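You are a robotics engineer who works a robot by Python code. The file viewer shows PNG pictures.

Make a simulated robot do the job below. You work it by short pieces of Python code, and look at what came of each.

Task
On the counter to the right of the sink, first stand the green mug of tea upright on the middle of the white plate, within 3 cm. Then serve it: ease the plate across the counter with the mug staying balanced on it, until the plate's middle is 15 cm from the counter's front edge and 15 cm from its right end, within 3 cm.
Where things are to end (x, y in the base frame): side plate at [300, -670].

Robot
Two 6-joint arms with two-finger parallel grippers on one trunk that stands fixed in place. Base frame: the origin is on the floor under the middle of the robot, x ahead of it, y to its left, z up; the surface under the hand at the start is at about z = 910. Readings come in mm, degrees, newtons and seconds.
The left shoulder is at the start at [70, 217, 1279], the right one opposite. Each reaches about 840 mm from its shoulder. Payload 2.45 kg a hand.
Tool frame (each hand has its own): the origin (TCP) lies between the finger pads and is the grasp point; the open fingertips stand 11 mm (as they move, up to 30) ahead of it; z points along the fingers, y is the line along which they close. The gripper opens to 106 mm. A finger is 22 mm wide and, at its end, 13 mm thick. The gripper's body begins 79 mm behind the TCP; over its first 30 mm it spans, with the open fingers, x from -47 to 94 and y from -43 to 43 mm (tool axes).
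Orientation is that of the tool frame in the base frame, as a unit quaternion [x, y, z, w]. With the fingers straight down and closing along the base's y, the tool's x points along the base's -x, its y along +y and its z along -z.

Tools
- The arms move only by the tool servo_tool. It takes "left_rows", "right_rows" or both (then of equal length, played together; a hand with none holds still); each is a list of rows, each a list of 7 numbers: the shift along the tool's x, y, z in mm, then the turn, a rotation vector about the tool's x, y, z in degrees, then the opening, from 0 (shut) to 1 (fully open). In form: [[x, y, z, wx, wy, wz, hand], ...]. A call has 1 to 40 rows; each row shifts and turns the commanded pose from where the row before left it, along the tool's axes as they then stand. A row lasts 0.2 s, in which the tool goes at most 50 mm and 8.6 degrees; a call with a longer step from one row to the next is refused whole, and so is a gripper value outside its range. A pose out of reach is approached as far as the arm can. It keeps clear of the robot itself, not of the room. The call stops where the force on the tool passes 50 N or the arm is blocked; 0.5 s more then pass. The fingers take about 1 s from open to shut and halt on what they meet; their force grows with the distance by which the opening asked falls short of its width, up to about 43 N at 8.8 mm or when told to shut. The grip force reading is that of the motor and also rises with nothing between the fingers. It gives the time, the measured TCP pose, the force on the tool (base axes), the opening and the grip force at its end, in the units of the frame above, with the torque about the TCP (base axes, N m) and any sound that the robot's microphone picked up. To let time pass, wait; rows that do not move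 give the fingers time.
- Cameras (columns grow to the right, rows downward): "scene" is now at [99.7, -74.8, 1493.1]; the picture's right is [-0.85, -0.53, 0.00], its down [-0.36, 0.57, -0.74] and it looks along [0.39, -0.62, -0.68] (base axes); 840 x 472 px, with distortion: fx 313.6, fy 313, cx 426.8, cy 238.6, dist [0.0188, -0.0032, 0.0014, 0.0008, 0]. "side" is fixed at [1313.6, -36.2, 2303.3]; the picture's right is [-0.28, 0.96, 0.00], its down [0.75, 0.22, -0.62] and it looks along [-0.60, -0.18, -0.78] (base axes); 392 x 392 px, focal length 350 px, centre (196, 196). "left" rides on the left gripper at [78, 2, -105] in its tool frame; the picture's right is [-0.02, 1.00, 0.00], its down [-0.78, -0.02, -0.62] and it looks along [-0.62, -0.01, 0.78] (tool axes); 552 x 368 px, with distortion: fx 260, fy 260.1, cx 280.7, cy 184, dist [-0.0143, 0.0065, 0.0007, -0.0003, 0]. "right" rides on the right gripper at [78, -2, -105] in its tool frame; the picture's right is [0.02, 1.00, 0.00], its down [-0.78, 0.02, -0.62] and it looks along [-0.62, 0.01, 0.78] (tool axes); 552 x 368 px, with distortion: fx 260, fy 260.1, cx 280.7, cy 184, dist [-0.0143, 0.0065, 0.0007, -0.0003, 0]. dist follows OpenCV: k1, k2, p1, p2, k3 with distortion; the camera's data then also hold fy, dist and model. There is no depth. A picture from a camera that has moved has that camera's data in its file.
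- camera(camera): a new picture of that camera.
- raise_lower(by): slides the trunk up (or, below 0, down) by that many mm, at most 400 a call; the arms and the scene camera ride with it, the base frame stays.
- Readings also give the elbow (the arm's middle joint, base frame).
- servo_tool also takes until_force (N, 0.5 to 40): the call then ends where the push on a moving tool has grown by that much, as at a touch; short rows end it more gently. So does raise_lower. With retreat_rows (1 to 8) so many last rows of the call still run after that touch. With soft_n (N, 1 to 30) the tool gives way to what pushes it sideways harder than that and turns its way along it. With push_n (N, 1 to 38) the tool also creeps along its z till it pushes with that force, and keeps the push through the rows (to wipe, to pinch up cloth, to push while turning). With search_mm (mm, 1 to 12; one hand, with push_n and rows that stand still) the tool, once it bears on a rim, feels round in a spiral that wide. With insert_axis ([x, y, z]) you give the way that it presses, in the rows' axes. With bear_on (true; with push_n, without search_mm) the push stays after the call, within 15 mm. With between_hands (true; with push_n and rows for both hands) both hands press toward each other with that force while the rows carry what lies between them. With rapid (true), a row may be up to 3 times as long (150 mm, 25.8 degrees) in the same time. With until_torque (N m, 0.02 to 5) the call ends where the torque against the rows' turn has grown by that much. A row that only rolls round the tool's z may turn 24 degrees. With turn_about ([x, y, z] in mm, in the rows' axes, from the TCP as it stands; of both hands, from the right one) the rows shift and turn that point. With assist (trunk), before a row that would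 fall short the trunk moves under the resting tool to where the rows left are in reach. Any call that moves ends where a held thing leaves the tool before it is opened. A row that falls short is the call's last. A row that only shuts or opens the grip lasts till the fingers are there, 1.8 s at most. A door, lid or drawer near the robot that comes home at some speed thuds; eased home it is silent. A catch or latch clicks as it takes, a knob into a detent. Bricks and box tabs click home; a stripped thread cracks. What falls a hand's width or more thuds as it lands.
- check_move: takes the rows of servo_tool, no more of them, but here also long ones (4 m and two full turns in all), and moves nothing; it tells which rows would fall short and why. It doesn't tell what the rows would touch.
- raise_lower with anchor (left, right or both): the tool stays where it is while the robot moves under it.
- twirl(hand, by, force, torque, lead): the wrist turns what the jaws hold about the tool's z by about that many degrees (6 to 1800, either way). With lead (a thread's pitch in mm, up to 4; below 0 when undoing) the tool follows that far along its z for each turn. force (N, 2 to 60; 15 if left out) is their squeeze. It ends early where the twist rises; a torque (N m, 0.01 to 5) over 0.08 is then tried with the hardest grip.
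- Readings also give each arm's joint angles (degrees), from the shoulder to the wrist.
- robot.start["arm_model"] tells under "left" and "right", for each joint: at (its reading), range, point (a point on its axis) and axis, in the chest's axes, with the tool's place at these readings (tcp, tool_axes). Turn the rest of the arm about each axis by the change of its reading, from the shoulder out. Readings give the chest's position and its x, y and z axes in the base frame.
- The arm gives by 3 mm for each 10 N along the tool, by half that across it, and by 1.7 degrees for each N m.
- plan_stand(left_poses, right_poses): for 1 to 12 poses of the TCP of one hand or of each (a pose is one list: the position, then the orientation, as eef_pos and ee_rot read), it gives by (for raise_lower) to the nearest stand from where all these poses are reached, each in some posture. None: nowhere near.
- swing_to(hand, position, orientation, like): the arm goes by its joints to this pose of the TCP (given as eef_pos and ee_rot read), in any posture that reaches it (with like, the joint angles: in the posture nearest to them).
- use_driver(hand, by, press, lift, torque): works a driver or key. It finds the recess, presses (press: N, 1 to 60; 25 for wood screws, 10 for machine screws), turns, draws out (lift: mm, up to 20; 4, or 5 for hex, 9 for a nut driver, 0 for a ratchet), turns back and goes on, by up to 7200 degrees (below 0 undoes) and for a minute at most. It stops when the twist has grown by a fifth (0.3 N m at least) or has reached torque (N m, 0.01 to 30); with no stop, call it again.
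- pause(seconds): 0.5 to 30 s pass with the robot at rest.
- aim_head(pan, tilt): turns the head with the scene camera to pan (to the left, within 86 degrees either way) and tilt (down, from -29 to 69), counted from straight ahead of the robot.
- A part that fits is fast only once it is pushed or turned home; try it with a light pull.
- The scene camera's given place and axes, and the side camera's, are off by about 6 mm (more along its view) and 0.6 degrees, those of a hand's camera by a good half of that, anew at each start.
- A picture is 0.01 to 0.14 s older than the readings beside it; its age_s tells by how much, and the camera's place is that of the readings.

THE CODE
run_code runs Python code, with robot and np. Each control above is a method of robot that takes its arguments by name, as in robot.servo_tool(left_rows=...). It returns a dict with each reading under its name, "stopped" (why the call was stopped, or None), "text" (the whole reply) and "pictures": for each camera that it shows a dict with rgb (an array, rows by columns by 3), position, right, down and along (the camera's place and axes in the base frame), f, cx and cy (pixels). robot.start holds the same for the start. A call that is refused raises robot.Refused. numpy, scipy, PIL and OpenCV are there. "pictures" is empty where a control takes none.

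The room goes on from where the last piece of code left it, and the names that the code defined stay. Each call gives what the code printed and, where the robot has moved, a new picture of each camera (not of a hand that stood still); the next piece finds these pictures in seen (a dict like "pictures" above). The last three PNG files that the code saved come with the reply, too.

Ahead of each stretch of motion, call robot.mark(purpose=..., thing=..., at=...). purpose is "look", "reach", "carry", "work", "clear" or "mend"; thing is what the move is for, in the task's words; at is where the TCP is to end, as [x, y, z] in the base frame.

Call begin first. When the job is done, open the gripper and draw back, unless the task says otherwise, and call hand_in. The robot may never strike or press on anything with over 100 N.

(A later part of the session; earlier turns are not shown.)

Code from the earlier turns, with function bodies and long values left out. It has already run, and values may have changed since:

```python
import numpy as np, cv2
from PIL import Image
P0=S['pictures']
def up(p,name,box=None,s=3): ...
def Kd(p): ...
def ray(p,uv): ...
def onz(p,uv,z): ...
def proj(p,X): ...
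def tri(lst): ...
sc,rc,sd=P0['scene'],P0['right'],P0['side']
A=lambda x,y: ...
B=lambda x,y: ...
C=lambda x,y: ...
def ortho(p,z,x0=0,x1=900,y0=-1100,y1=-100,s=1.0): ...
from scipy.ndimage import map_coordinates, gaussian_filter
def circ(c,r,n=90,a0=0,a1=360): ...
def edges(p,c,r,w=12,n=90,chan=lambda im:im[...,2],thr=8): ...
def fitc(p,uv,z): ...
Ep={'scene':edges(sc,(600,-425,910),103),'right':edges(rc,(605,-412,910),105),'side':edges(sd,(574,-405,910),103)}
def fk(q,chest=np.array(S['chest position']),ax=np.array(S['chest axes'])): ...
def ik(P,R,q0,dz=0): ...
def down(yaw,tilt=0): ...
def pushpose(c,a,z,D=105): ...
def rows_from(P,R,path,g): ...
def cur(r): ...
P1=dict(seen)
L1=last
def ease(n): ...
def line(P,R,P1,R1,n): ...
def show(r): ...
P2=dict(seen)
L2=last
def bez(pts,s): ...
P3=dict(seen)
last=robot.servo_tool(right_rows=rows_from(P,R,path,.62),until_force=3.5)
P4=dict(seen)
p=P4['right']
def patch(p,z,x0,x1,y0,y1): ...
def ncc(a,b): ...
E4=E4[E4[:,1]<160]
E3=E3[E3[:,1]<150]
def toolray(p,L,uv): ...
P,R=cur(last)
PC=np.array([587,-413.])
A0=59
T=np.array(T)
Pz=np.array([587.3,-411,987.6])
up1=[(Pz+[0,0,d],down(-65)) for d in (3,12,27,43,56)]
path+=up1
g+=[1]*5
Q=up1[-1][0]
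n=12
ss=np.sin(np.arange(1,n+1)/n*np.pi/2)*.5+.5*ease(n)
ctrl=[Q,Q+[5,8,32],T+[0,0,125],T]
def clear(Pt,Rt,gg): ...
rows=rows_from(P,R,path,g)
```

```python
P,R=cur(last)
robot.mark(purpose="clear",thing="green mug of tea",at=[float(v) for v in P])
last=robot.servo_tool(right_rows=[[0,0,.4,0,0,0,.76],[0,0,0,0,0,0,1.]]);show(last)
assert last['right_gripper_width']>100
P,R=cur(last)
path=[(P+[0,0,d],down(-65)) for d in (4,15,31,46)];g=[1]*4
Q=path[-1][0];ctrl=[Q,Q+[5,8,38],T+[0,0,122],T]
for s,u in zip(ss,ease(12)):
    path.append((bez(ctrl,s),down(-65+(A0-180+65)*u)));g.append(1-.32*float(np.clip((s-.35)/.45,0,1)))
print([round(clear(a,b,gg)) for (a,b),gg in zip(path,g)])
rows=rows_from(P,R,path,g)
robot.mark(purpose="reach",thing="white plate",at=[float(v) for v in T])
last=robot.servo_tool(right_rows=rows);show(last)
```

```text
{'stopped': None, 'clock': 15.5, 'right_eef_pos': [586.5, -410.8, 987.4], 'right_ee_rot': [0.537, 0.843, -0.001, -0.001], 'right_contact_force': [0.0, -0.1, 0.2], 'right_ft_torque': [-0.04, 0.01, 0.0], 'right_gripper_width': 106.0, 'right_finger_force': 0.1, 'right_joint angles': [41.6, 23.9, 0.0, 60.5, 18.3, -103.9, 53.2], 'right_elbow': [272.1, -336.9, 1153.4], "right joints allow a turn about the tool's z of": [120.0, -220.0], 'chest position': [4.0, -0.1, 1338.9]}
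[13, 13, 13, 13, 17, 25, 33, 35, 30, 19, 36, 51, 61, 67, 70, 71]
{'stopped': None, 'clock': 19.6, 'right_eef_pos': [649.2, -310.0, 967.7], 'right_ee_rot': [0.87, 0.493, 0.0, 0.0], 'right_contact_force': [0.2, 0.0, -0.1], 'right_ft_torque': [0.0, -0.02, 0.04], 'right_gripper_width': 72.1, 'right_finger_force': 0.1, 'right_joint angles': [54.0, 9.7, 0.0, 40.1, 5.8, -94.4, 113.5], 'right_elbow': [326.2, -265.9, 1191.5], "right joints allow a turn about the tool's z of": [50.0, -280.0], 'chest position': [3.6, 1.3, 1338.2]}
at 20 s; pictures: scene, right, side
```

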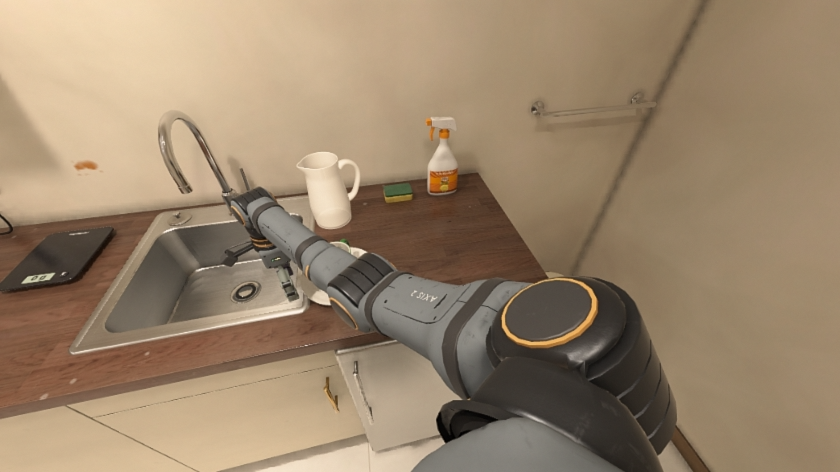

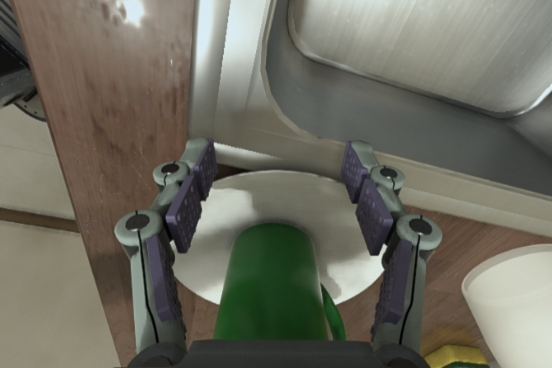

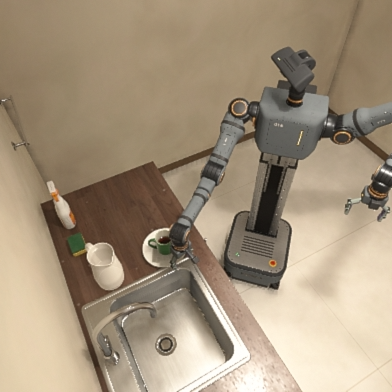

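```python
P5=dict(seen);L5=last;p=P5['right']
E5=edges(p,(586,-415,932),100,9,n=180,thr=5)
for z in (924,928,932,936): print(z,fitc(p,E5,z))
im=cv2.resize(p['rgb'][110:340,130:430],None,fx=4.5,fy=4.5,interpolation=cv2.INTER_CUBIC)
for u in E5: cv2.circle(im,tuple(int(v) for v in (u-[130,110]+.4)*4.5),2,(255,0,0),-1)
Image.fromarray(im).save('a.png')
for uv,y in (((212,140),-36),((217,170),-36),((348,142),36),((341,173),36)):
    o,d=toolray(p,last,uv);print(o+d*(y-o[1])/d[1])
```

```text
924 (array([ 578.8, -425.1,  106.8]), np.float64(0.544589734329719))
928 (array([ 581.8, -420.2,  103.9]), np.float64(0.5247120396719538))
932 (array([ 584.7, -415.3,  101. ]), np.float64(0.5061324469810558))
936 (array([ 587.6, -410.3,   98.2]), np.float64(0.4927129296369799))
[ 10.5 -36.   15.2]
[ -8.8 -36.   15.6]
[ 8.8 36.  18.8]
[-12.7  36.   20.1]
at 20 s; pictures: a.png
```

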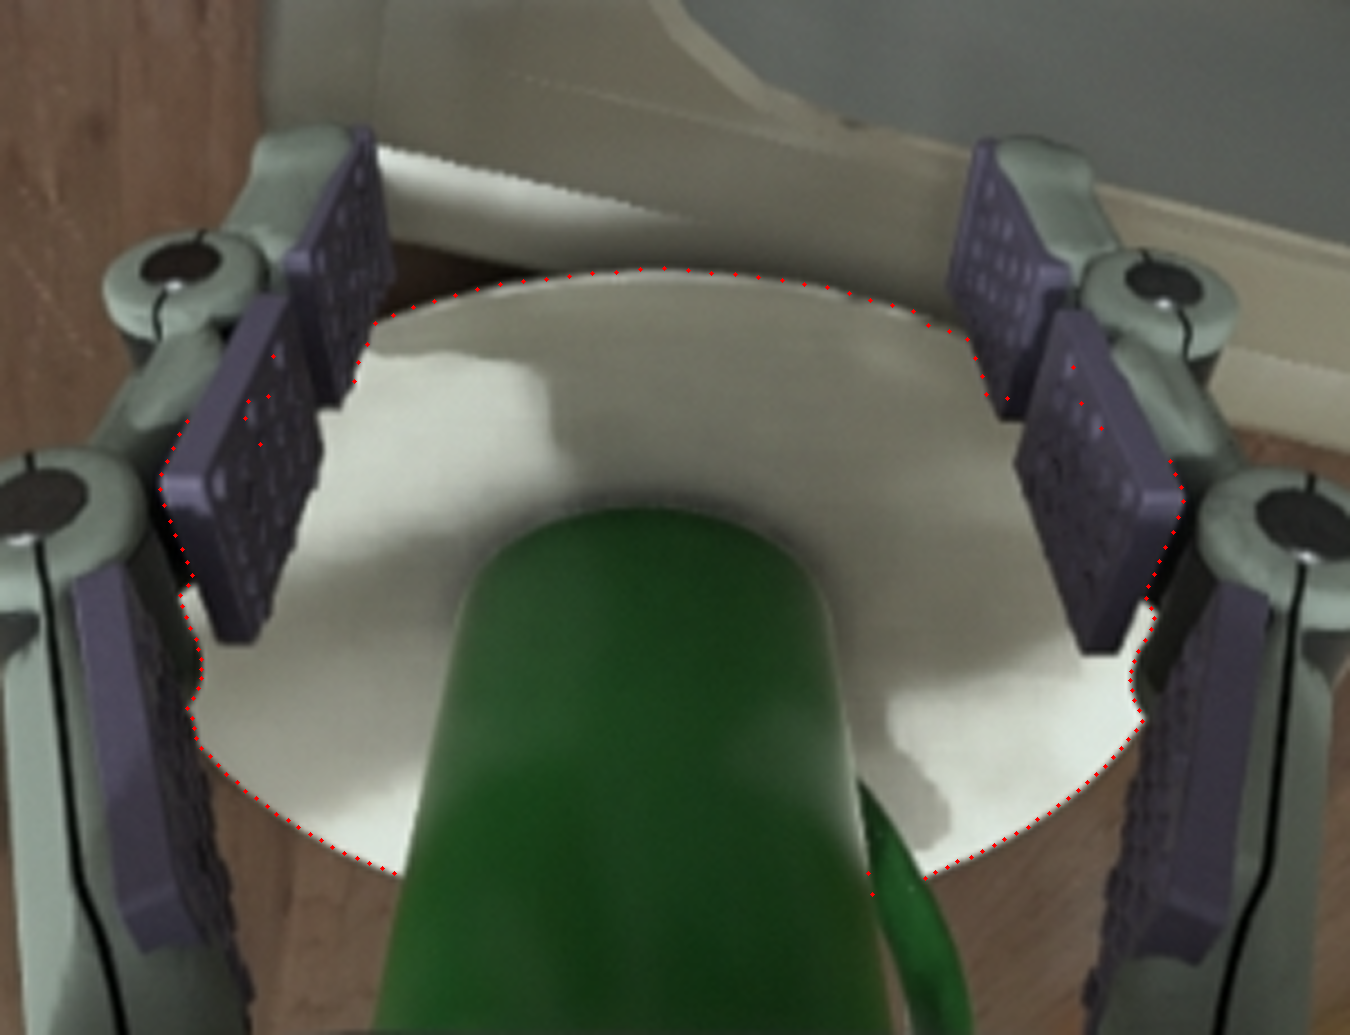

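```python
PC=np.array([586,-413.]);GOAL=np.array([300,-670.])
ch=PC-GOAL;AC=np.degrees(np.arctan2(ch[1],ch[0]));dev=A0-AC;RAD=np.linalg.norm(ch)/(2*np.sin(np.radians(dev)));LEN=RAD*np.radians(2*dev)
def arc(s,z,D=104):
    a0=np.radians(A0);a=a0-s/RAD
    c=PC-RAD*np.array([np.sin(a0)-np.sin(a),np.cos(a)-np.cos(a0)])
    P,R=pushpose(c,np.degrees(a),z,D);return np.array(P),R
print(LEN,arc(LEN,940,0)[0],arc(LEN,940)[0])
P,R=cur(last)
path=[arc(s,z) for s,z in((-15,963),(-14,958.2),(-13,953.5),(-12,949),(-10,945.3),(-7,943.3),(-3.5,943),(0,943),(3.5,943),(7.5,943))]+[arc(s,943) for s in np.arange(12,58,4.5)]
rows=rows_from(P,R,path,.68)
c=robot.check_move(right_rows=rows_from(P,R,path+[arc(s,940) for s in np.linspace(80,LEN,10)],.68))['text'];print(c)
if 'every row' in c:
    robot.mark(purpose="work",thing="white plate",at=[float(v) for v in arc(LEN,940)[0]])
    last=robot.servo_tool(right_rows=rows,until_force=12);show(last);print(path[-1][0])
```

```text
390.24504322850197 [ 300. -670.  940.] [ 394.3 -626.2  940. ]
every row is in reach
{'stopped': None, 'clock': 24.4, 'right_eef_pos': [616.3, -375.9, 942.4], 'right_ee_rot': [0.89, 0.456, 0.001, 0.001], 'right_contact_force': [2.2, 1.4, 2.3], 'right_ft_torque': [-0.02, -0.05, 0.03], 'right_gripper_width': 72.1, 'right_finger_force': 0.6, 'right_joint angles': [46.2, 17.3, 0.0, 47.2, 12.0, -94.3, 114.1], 'right_elbow': [296.0, -305.5, 1162.2], "right joints allow a turn about the tool's z of": [50.0, -280.0], 'chest position': [3.6, 1.6, 1338.2]}
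[ 615.7 -376.4  943. ]
at 24 s; pictures: scene, right, side
```

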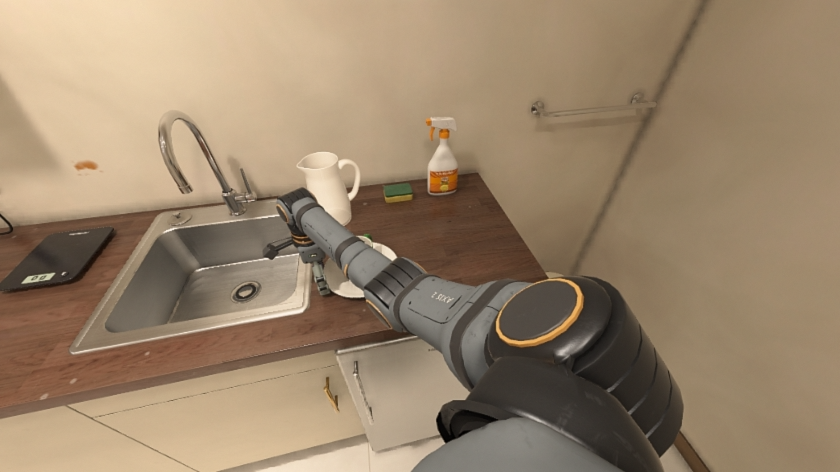

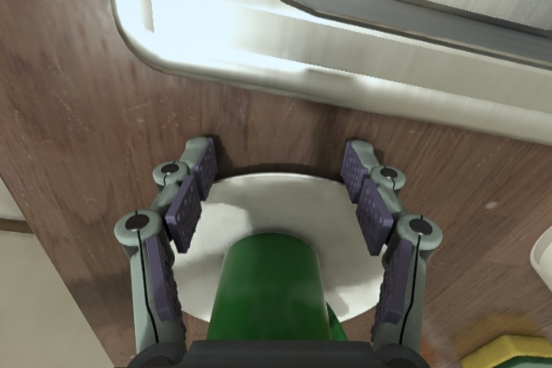

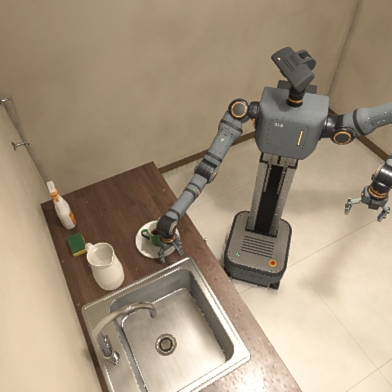

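```python
P6=dict(seen);L6=last;p=P6['right'];P,R=cur(last)
c0=arc(57,933,0)[0]
E6=edges(p,c0,100,9,n=240,thr=5)
E6=E6[((E6[:,0]>216)&(E6[:,0]<338)&(E6[:,1]<190))|((E6[:,1]>305)&(E6[:,0]>188)&(E6[:,0]<375)&((E6[:,0]<208)|(E6[:,0]>346)))]
for z in (930,933,936):
    f=fitc(p,E6,z)[0];print(z,f,R.inv().apply([f[0],f[1],z]-P))
print(c0)
up(p,'a.png',(130,100,430,345),4.5)
def edgeline(p,a,b,z=908,w=25,sign=1):
    a=np.array(a,float);b=np.array(b,float);t=(b-a)/np.linalg.norm(b-a);nn=np.array([-t[1],t[0]]);g=p['rgb'].astype(float).mean(2);out=[]
    for s in np.linspace(0,1,25):
        X=a+(b-a)*s+np.linspace(-w,w,101)[:,None]*nn;uv=proj(p,np.c_[X,np.full(101,z)])
        v=map_coordinates(g,[uv[:,1],uv[:,0]],order=3,mode='nearest');out.append(X[np.argmax(np.abs(np.gradient(gaussian_filter(v,2))))])
    return np.array(out)
for nm,pp,a,b in(('front hand0',rc,(350,-400),(560,-190)),('front hand5',P5['right'],(450,-300),(560,-190)),('front side',P6['side'],(120,-615),(400,-335))):
    X=edgeline(pp,a,b);k=np.polyfit(X[:,0],X[:,1],1);print(nm,np.degrees(np.arctan(k[0])),abs(np.polyval(k,300)+670)/np.hypot(1,k[0]))
for nm,pp,a,b in(('end hand1',P1['right'],(200,-780),(260,-840)),('end scene',P6['scene'],(170,-760),(450,-1040)),('end side',P6['side'],(120,-690),(400,-970))):
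    X=edgeline(pp,a,b);k=np.polyfit(X[:,0],X[:,1],1);print(nm,np.degrees(np.arctan(k[0])),abs(np.polyval(k,300)+670)/np.hypot(1,k[0]))
```

```text
930 [ 550.  -465.1  103.7] [-111.1   -1.7   12.3]
933 [ 552.8 -461.2  101.1] [-106.4   -1.7    9.3]
936 [ 555.6 -457.4   98.5] [-101.6   -1.7    6.3]
[ 554.6 -460.5  933. ]
front hand0 42.839098740917805 172.72154683142134
front hand5 46.14666312669096 155.17586296793607
front side 45.12785894943895 170.22508692502262
end hand1 -45.26000873424151 159.84615663486812
end scene -44.82604365968112 156.93801522078996
end side -44.76606624656678 144.18660310574748
at 24 s; pictures: a.png
```

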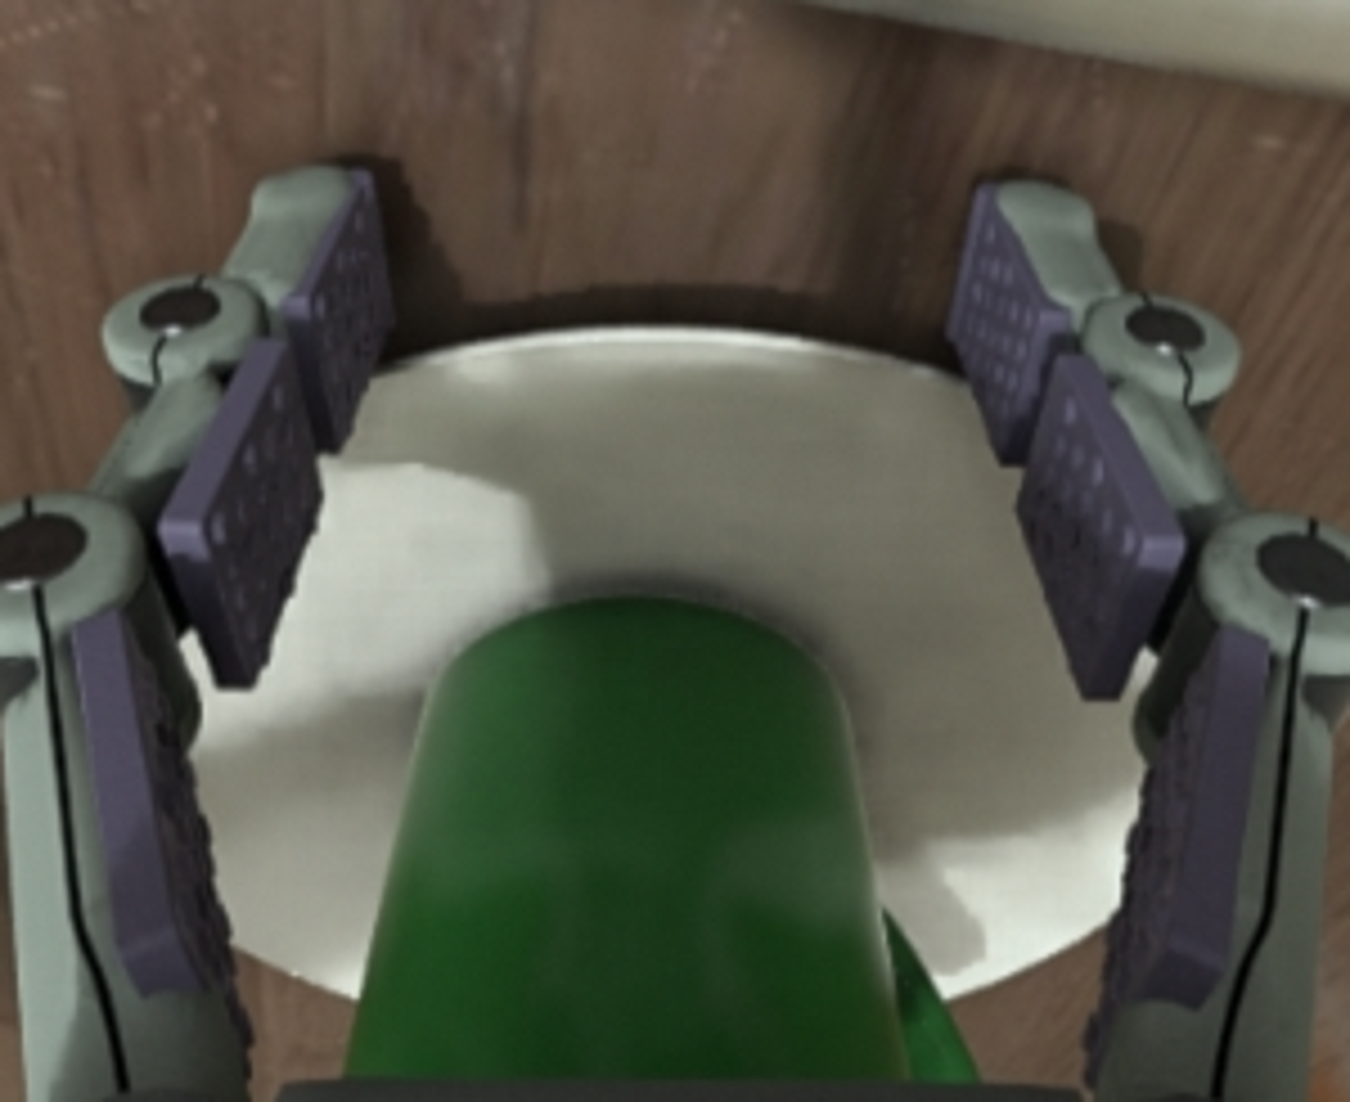

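```python
P,R=cur(last)
n=36;v=np.minimum(1,np.minimum(np.arange(1,n+1)/5,np.arange(n,0,-1)/7));u=np.cumsum(v)/v.sum()
path=[]
for w in u:
    a,b=arc(57+(LEN-57)*w,943);path.append((a+np.array([-3,1.5,0])*w,b))
rows=rows_from(P,R,path,.68)
c=robot.check_move(right_rows=rows)['text'];print(c)
if 'every row' in c:
    robot.mark(purpose="work",thing="white plate",at=[float(x) for x in path[-1][0]])
    last=robot.servo_tool(right_rows=rows);show(last);print(path[-1][0])
```

```text
every row is in reach
{'stopped': None, 'clock': 32.0, 'right_eef_pos': [388.2, -624.8, 943.7], 'right_ee_rot': [0.977, 0.213, -0.002, -0.003], 'right_contact_force': [2.6, 0.6, 0.3], 'right_ft_torque': [-0.01, -0.02, 0.01], 'right_gripper_width': 72.1, 'right_finger_force': 0.4, 'right_joint angles': [-0.4, 66.8, 0.0, 68.3, 68.6, -81.4, 135.3], 'right_elbow': [98.2, -490.3, 1220.5], "right joints allow a turn about the tool's z of": [30.0, -300.0], 'chest position': [3.3, -1.2, 1338.0]}
[ 391.3 -624.7  943. ]
at 32 s; pictures: scene, right, side
```

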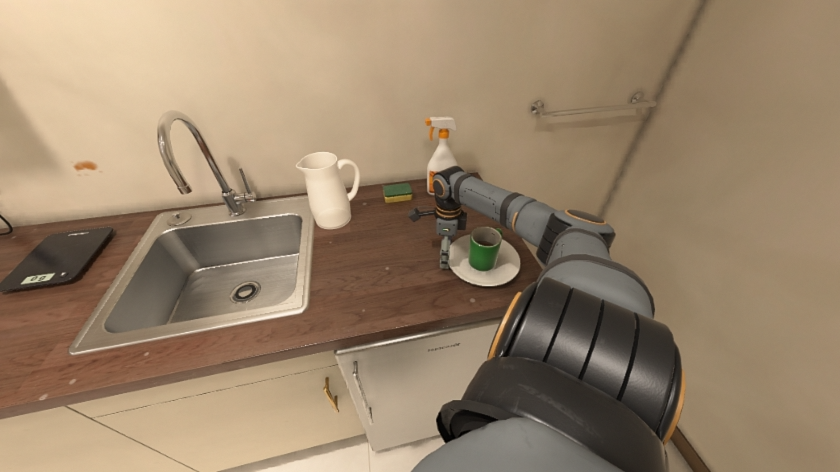

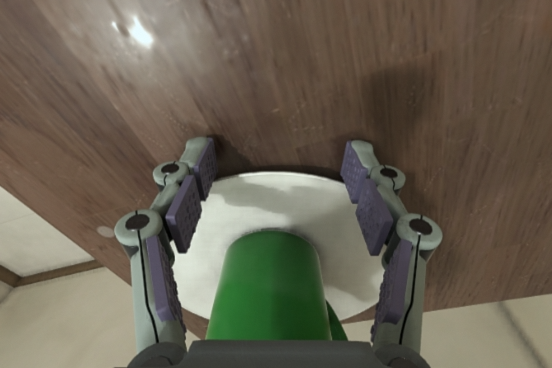

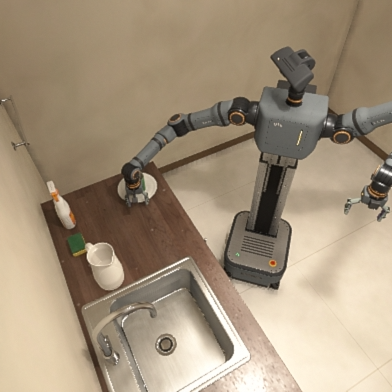

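```python
P7=dict(seen);p=P7['right'];P,R=cur(last)
c0=P+R.apply([-105,0,10]);E7=edges(p,c0,100,9,n=240,thr=5)
E7=E7[((E7[:,0]>216)&(E7[:,0]<338)&(E7[:,1]<190))|((E7[:,1]>305)&(E7[:,0]>188)&(E7[:,0]<375)&((E7[:,0]<208)|(E7[:,0]>346)))]
f=fitc(p,E7,933.5)[0];print(c0,f)
print('scene',fitc(P7['scene'],edges(P7['scene'],(294,-669,928),100,12),928))
T=P+R.apply([65,0,-135])
path=[(bez([P,P+R.apply([45,0,0]),P+R.apply([60,0,-40]),T],s),R) for s in ease(10)]
rows=rows_from(P,R,path,[.68,.68,.72,.8,.88,.95,1,1,1,1])
c=robot.check_move(right_rows=rows)['text'];print(c)
if 'every row' in c and np.linalg.norm(f[:2]-GOAL)<14:
    robot.mark(purpose="clear",thing="white plate",at=[float(x) for x in T])
    last=robot.servo_tool(right_rows=rows);show(last)
```

```text
[ 292.7 -668.5  934. ] [ 293.3 -666.5   99.6]
scene (array([ 290.7, -668. ,  100.1]), np.float64(0.3372167759165805))
every row is in reach
{'stopped': None, 'clock': 34.4, 'right_eef_pos': [446.0, -599.6, 1076.9], 'right_ee_rot': [0.977, 0.213, 0.0, 0.0], 'right_contact_force': [0.6, 0.6, 0.0], 'right_ft_torque': [0.01, 0.03, 0.0], 'right_gripper_width': 106.2, 'right_finger_force': 0.0, 'right_joint angles': [23.4, 63.7, 0.0, 72.0, 58.2, -104.6, 138.7], 'right_elbow': [147.7, -485.3, 1228.8], "right joints allow a turn about the tool's z of": [30.0, -310.0], 'chest position': [3.3, -1.2, 1338.0]}
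at 34 s; pictures: scene, right, side
```

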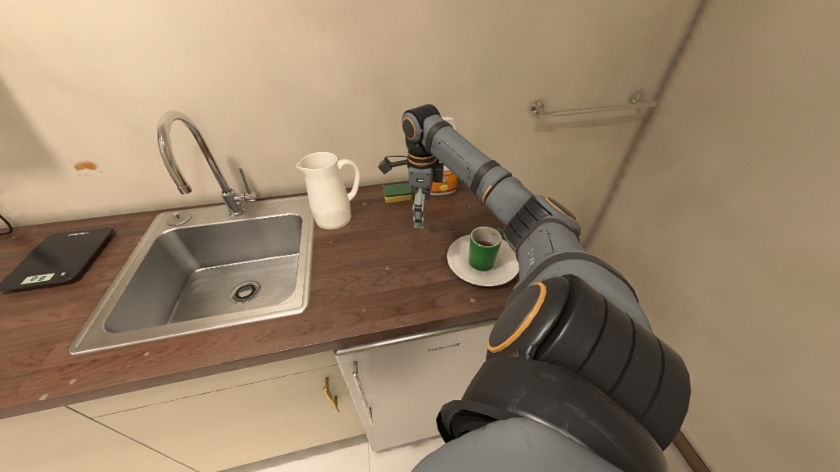

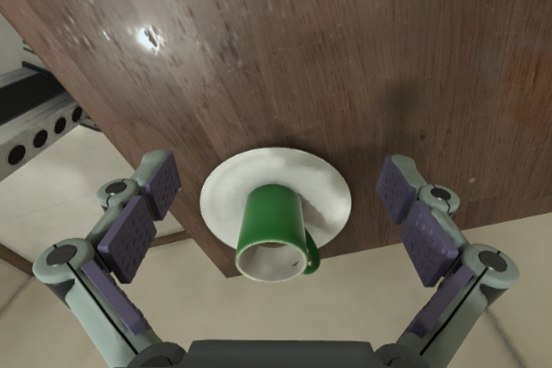

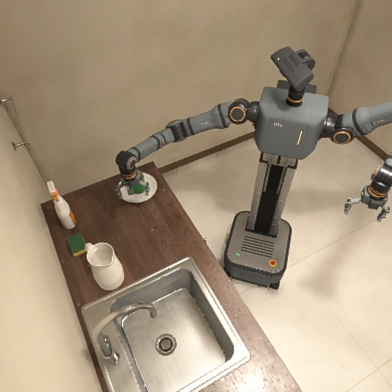

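```python
p=seen['right']
f=fitc(p,edges(p,(293,-667,933),100,10,n=180),933)[0];print('plate',f)
print('mug',fitc(p,edges(p,(293,-667,1012),40,8),1012)[0],fitc(seen['scene'],edges(seen['scene'],(291,-667,1007),40,9),1007)[0])
for z in (908,912):
  for nm,a,b in(('front',(95,-655),(190,-560)),('end',(190,-770),(260,-840))):
    X=edgeline(p,a,b,z);k=np.polyfit(X[:,0],X[:,1],1);print(z,nm,np.degrees(np.arctan(k[0])),abs(np.polyval(k,f[0])-f[1])/np.hypot(1,k[0]))
  print('corner',onz(p,(226,278),z))
up(seen['scene'],'a.png',(290,140,560,320),4.5)
```

```text
plate [ 293.  -667.4  100.5]
mug [ 290.4 -664.8   39.8] [ 292.5 -666.3   39.9]
908 front 44.6720010553886 156.2091491623305
908 end -35.513192389385296 160.18485550351966
corner [[  69.8 -668.2  908. ]]
912 front 45.201299274549704 153.4827854062888
912 end -39.640961958406976 157.0294401150835
corner [[  76.3 -666.8  912. ]]
at 34 s; pictures: a.png
```

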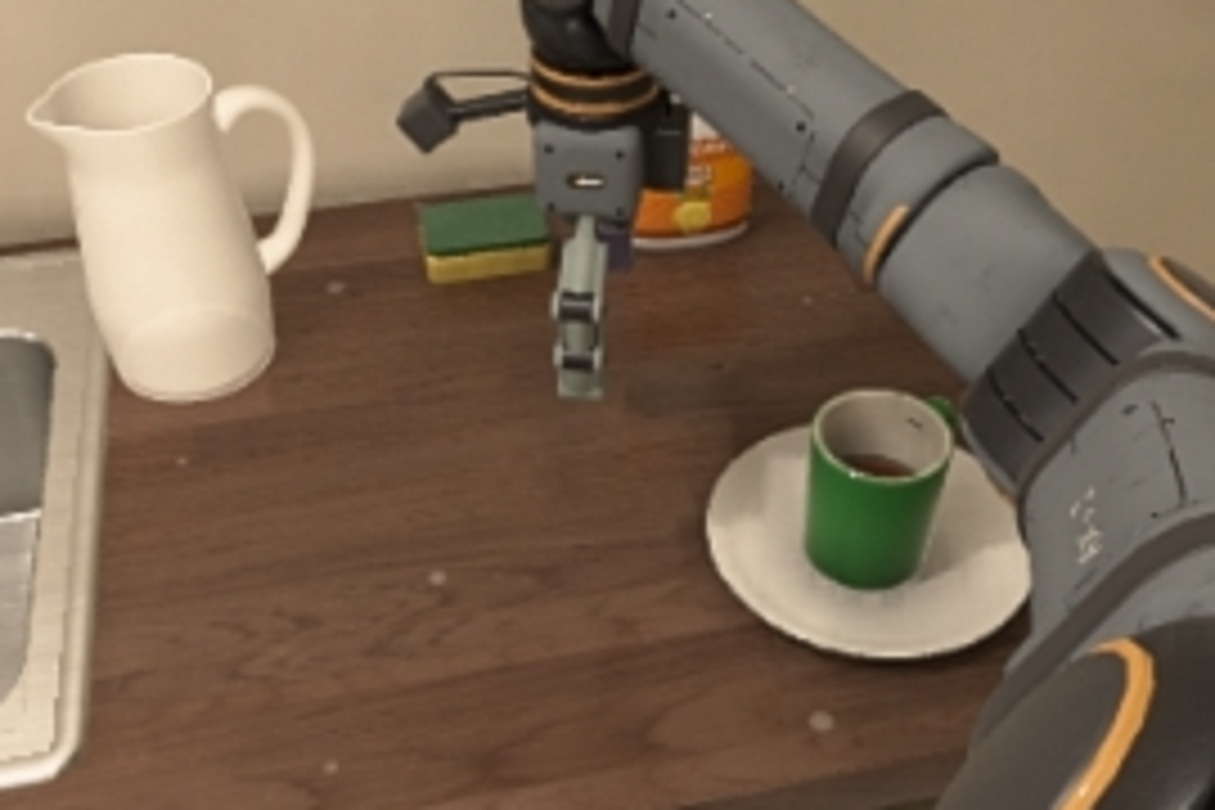

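Request:
hand_in()

```text
Handed in.
```

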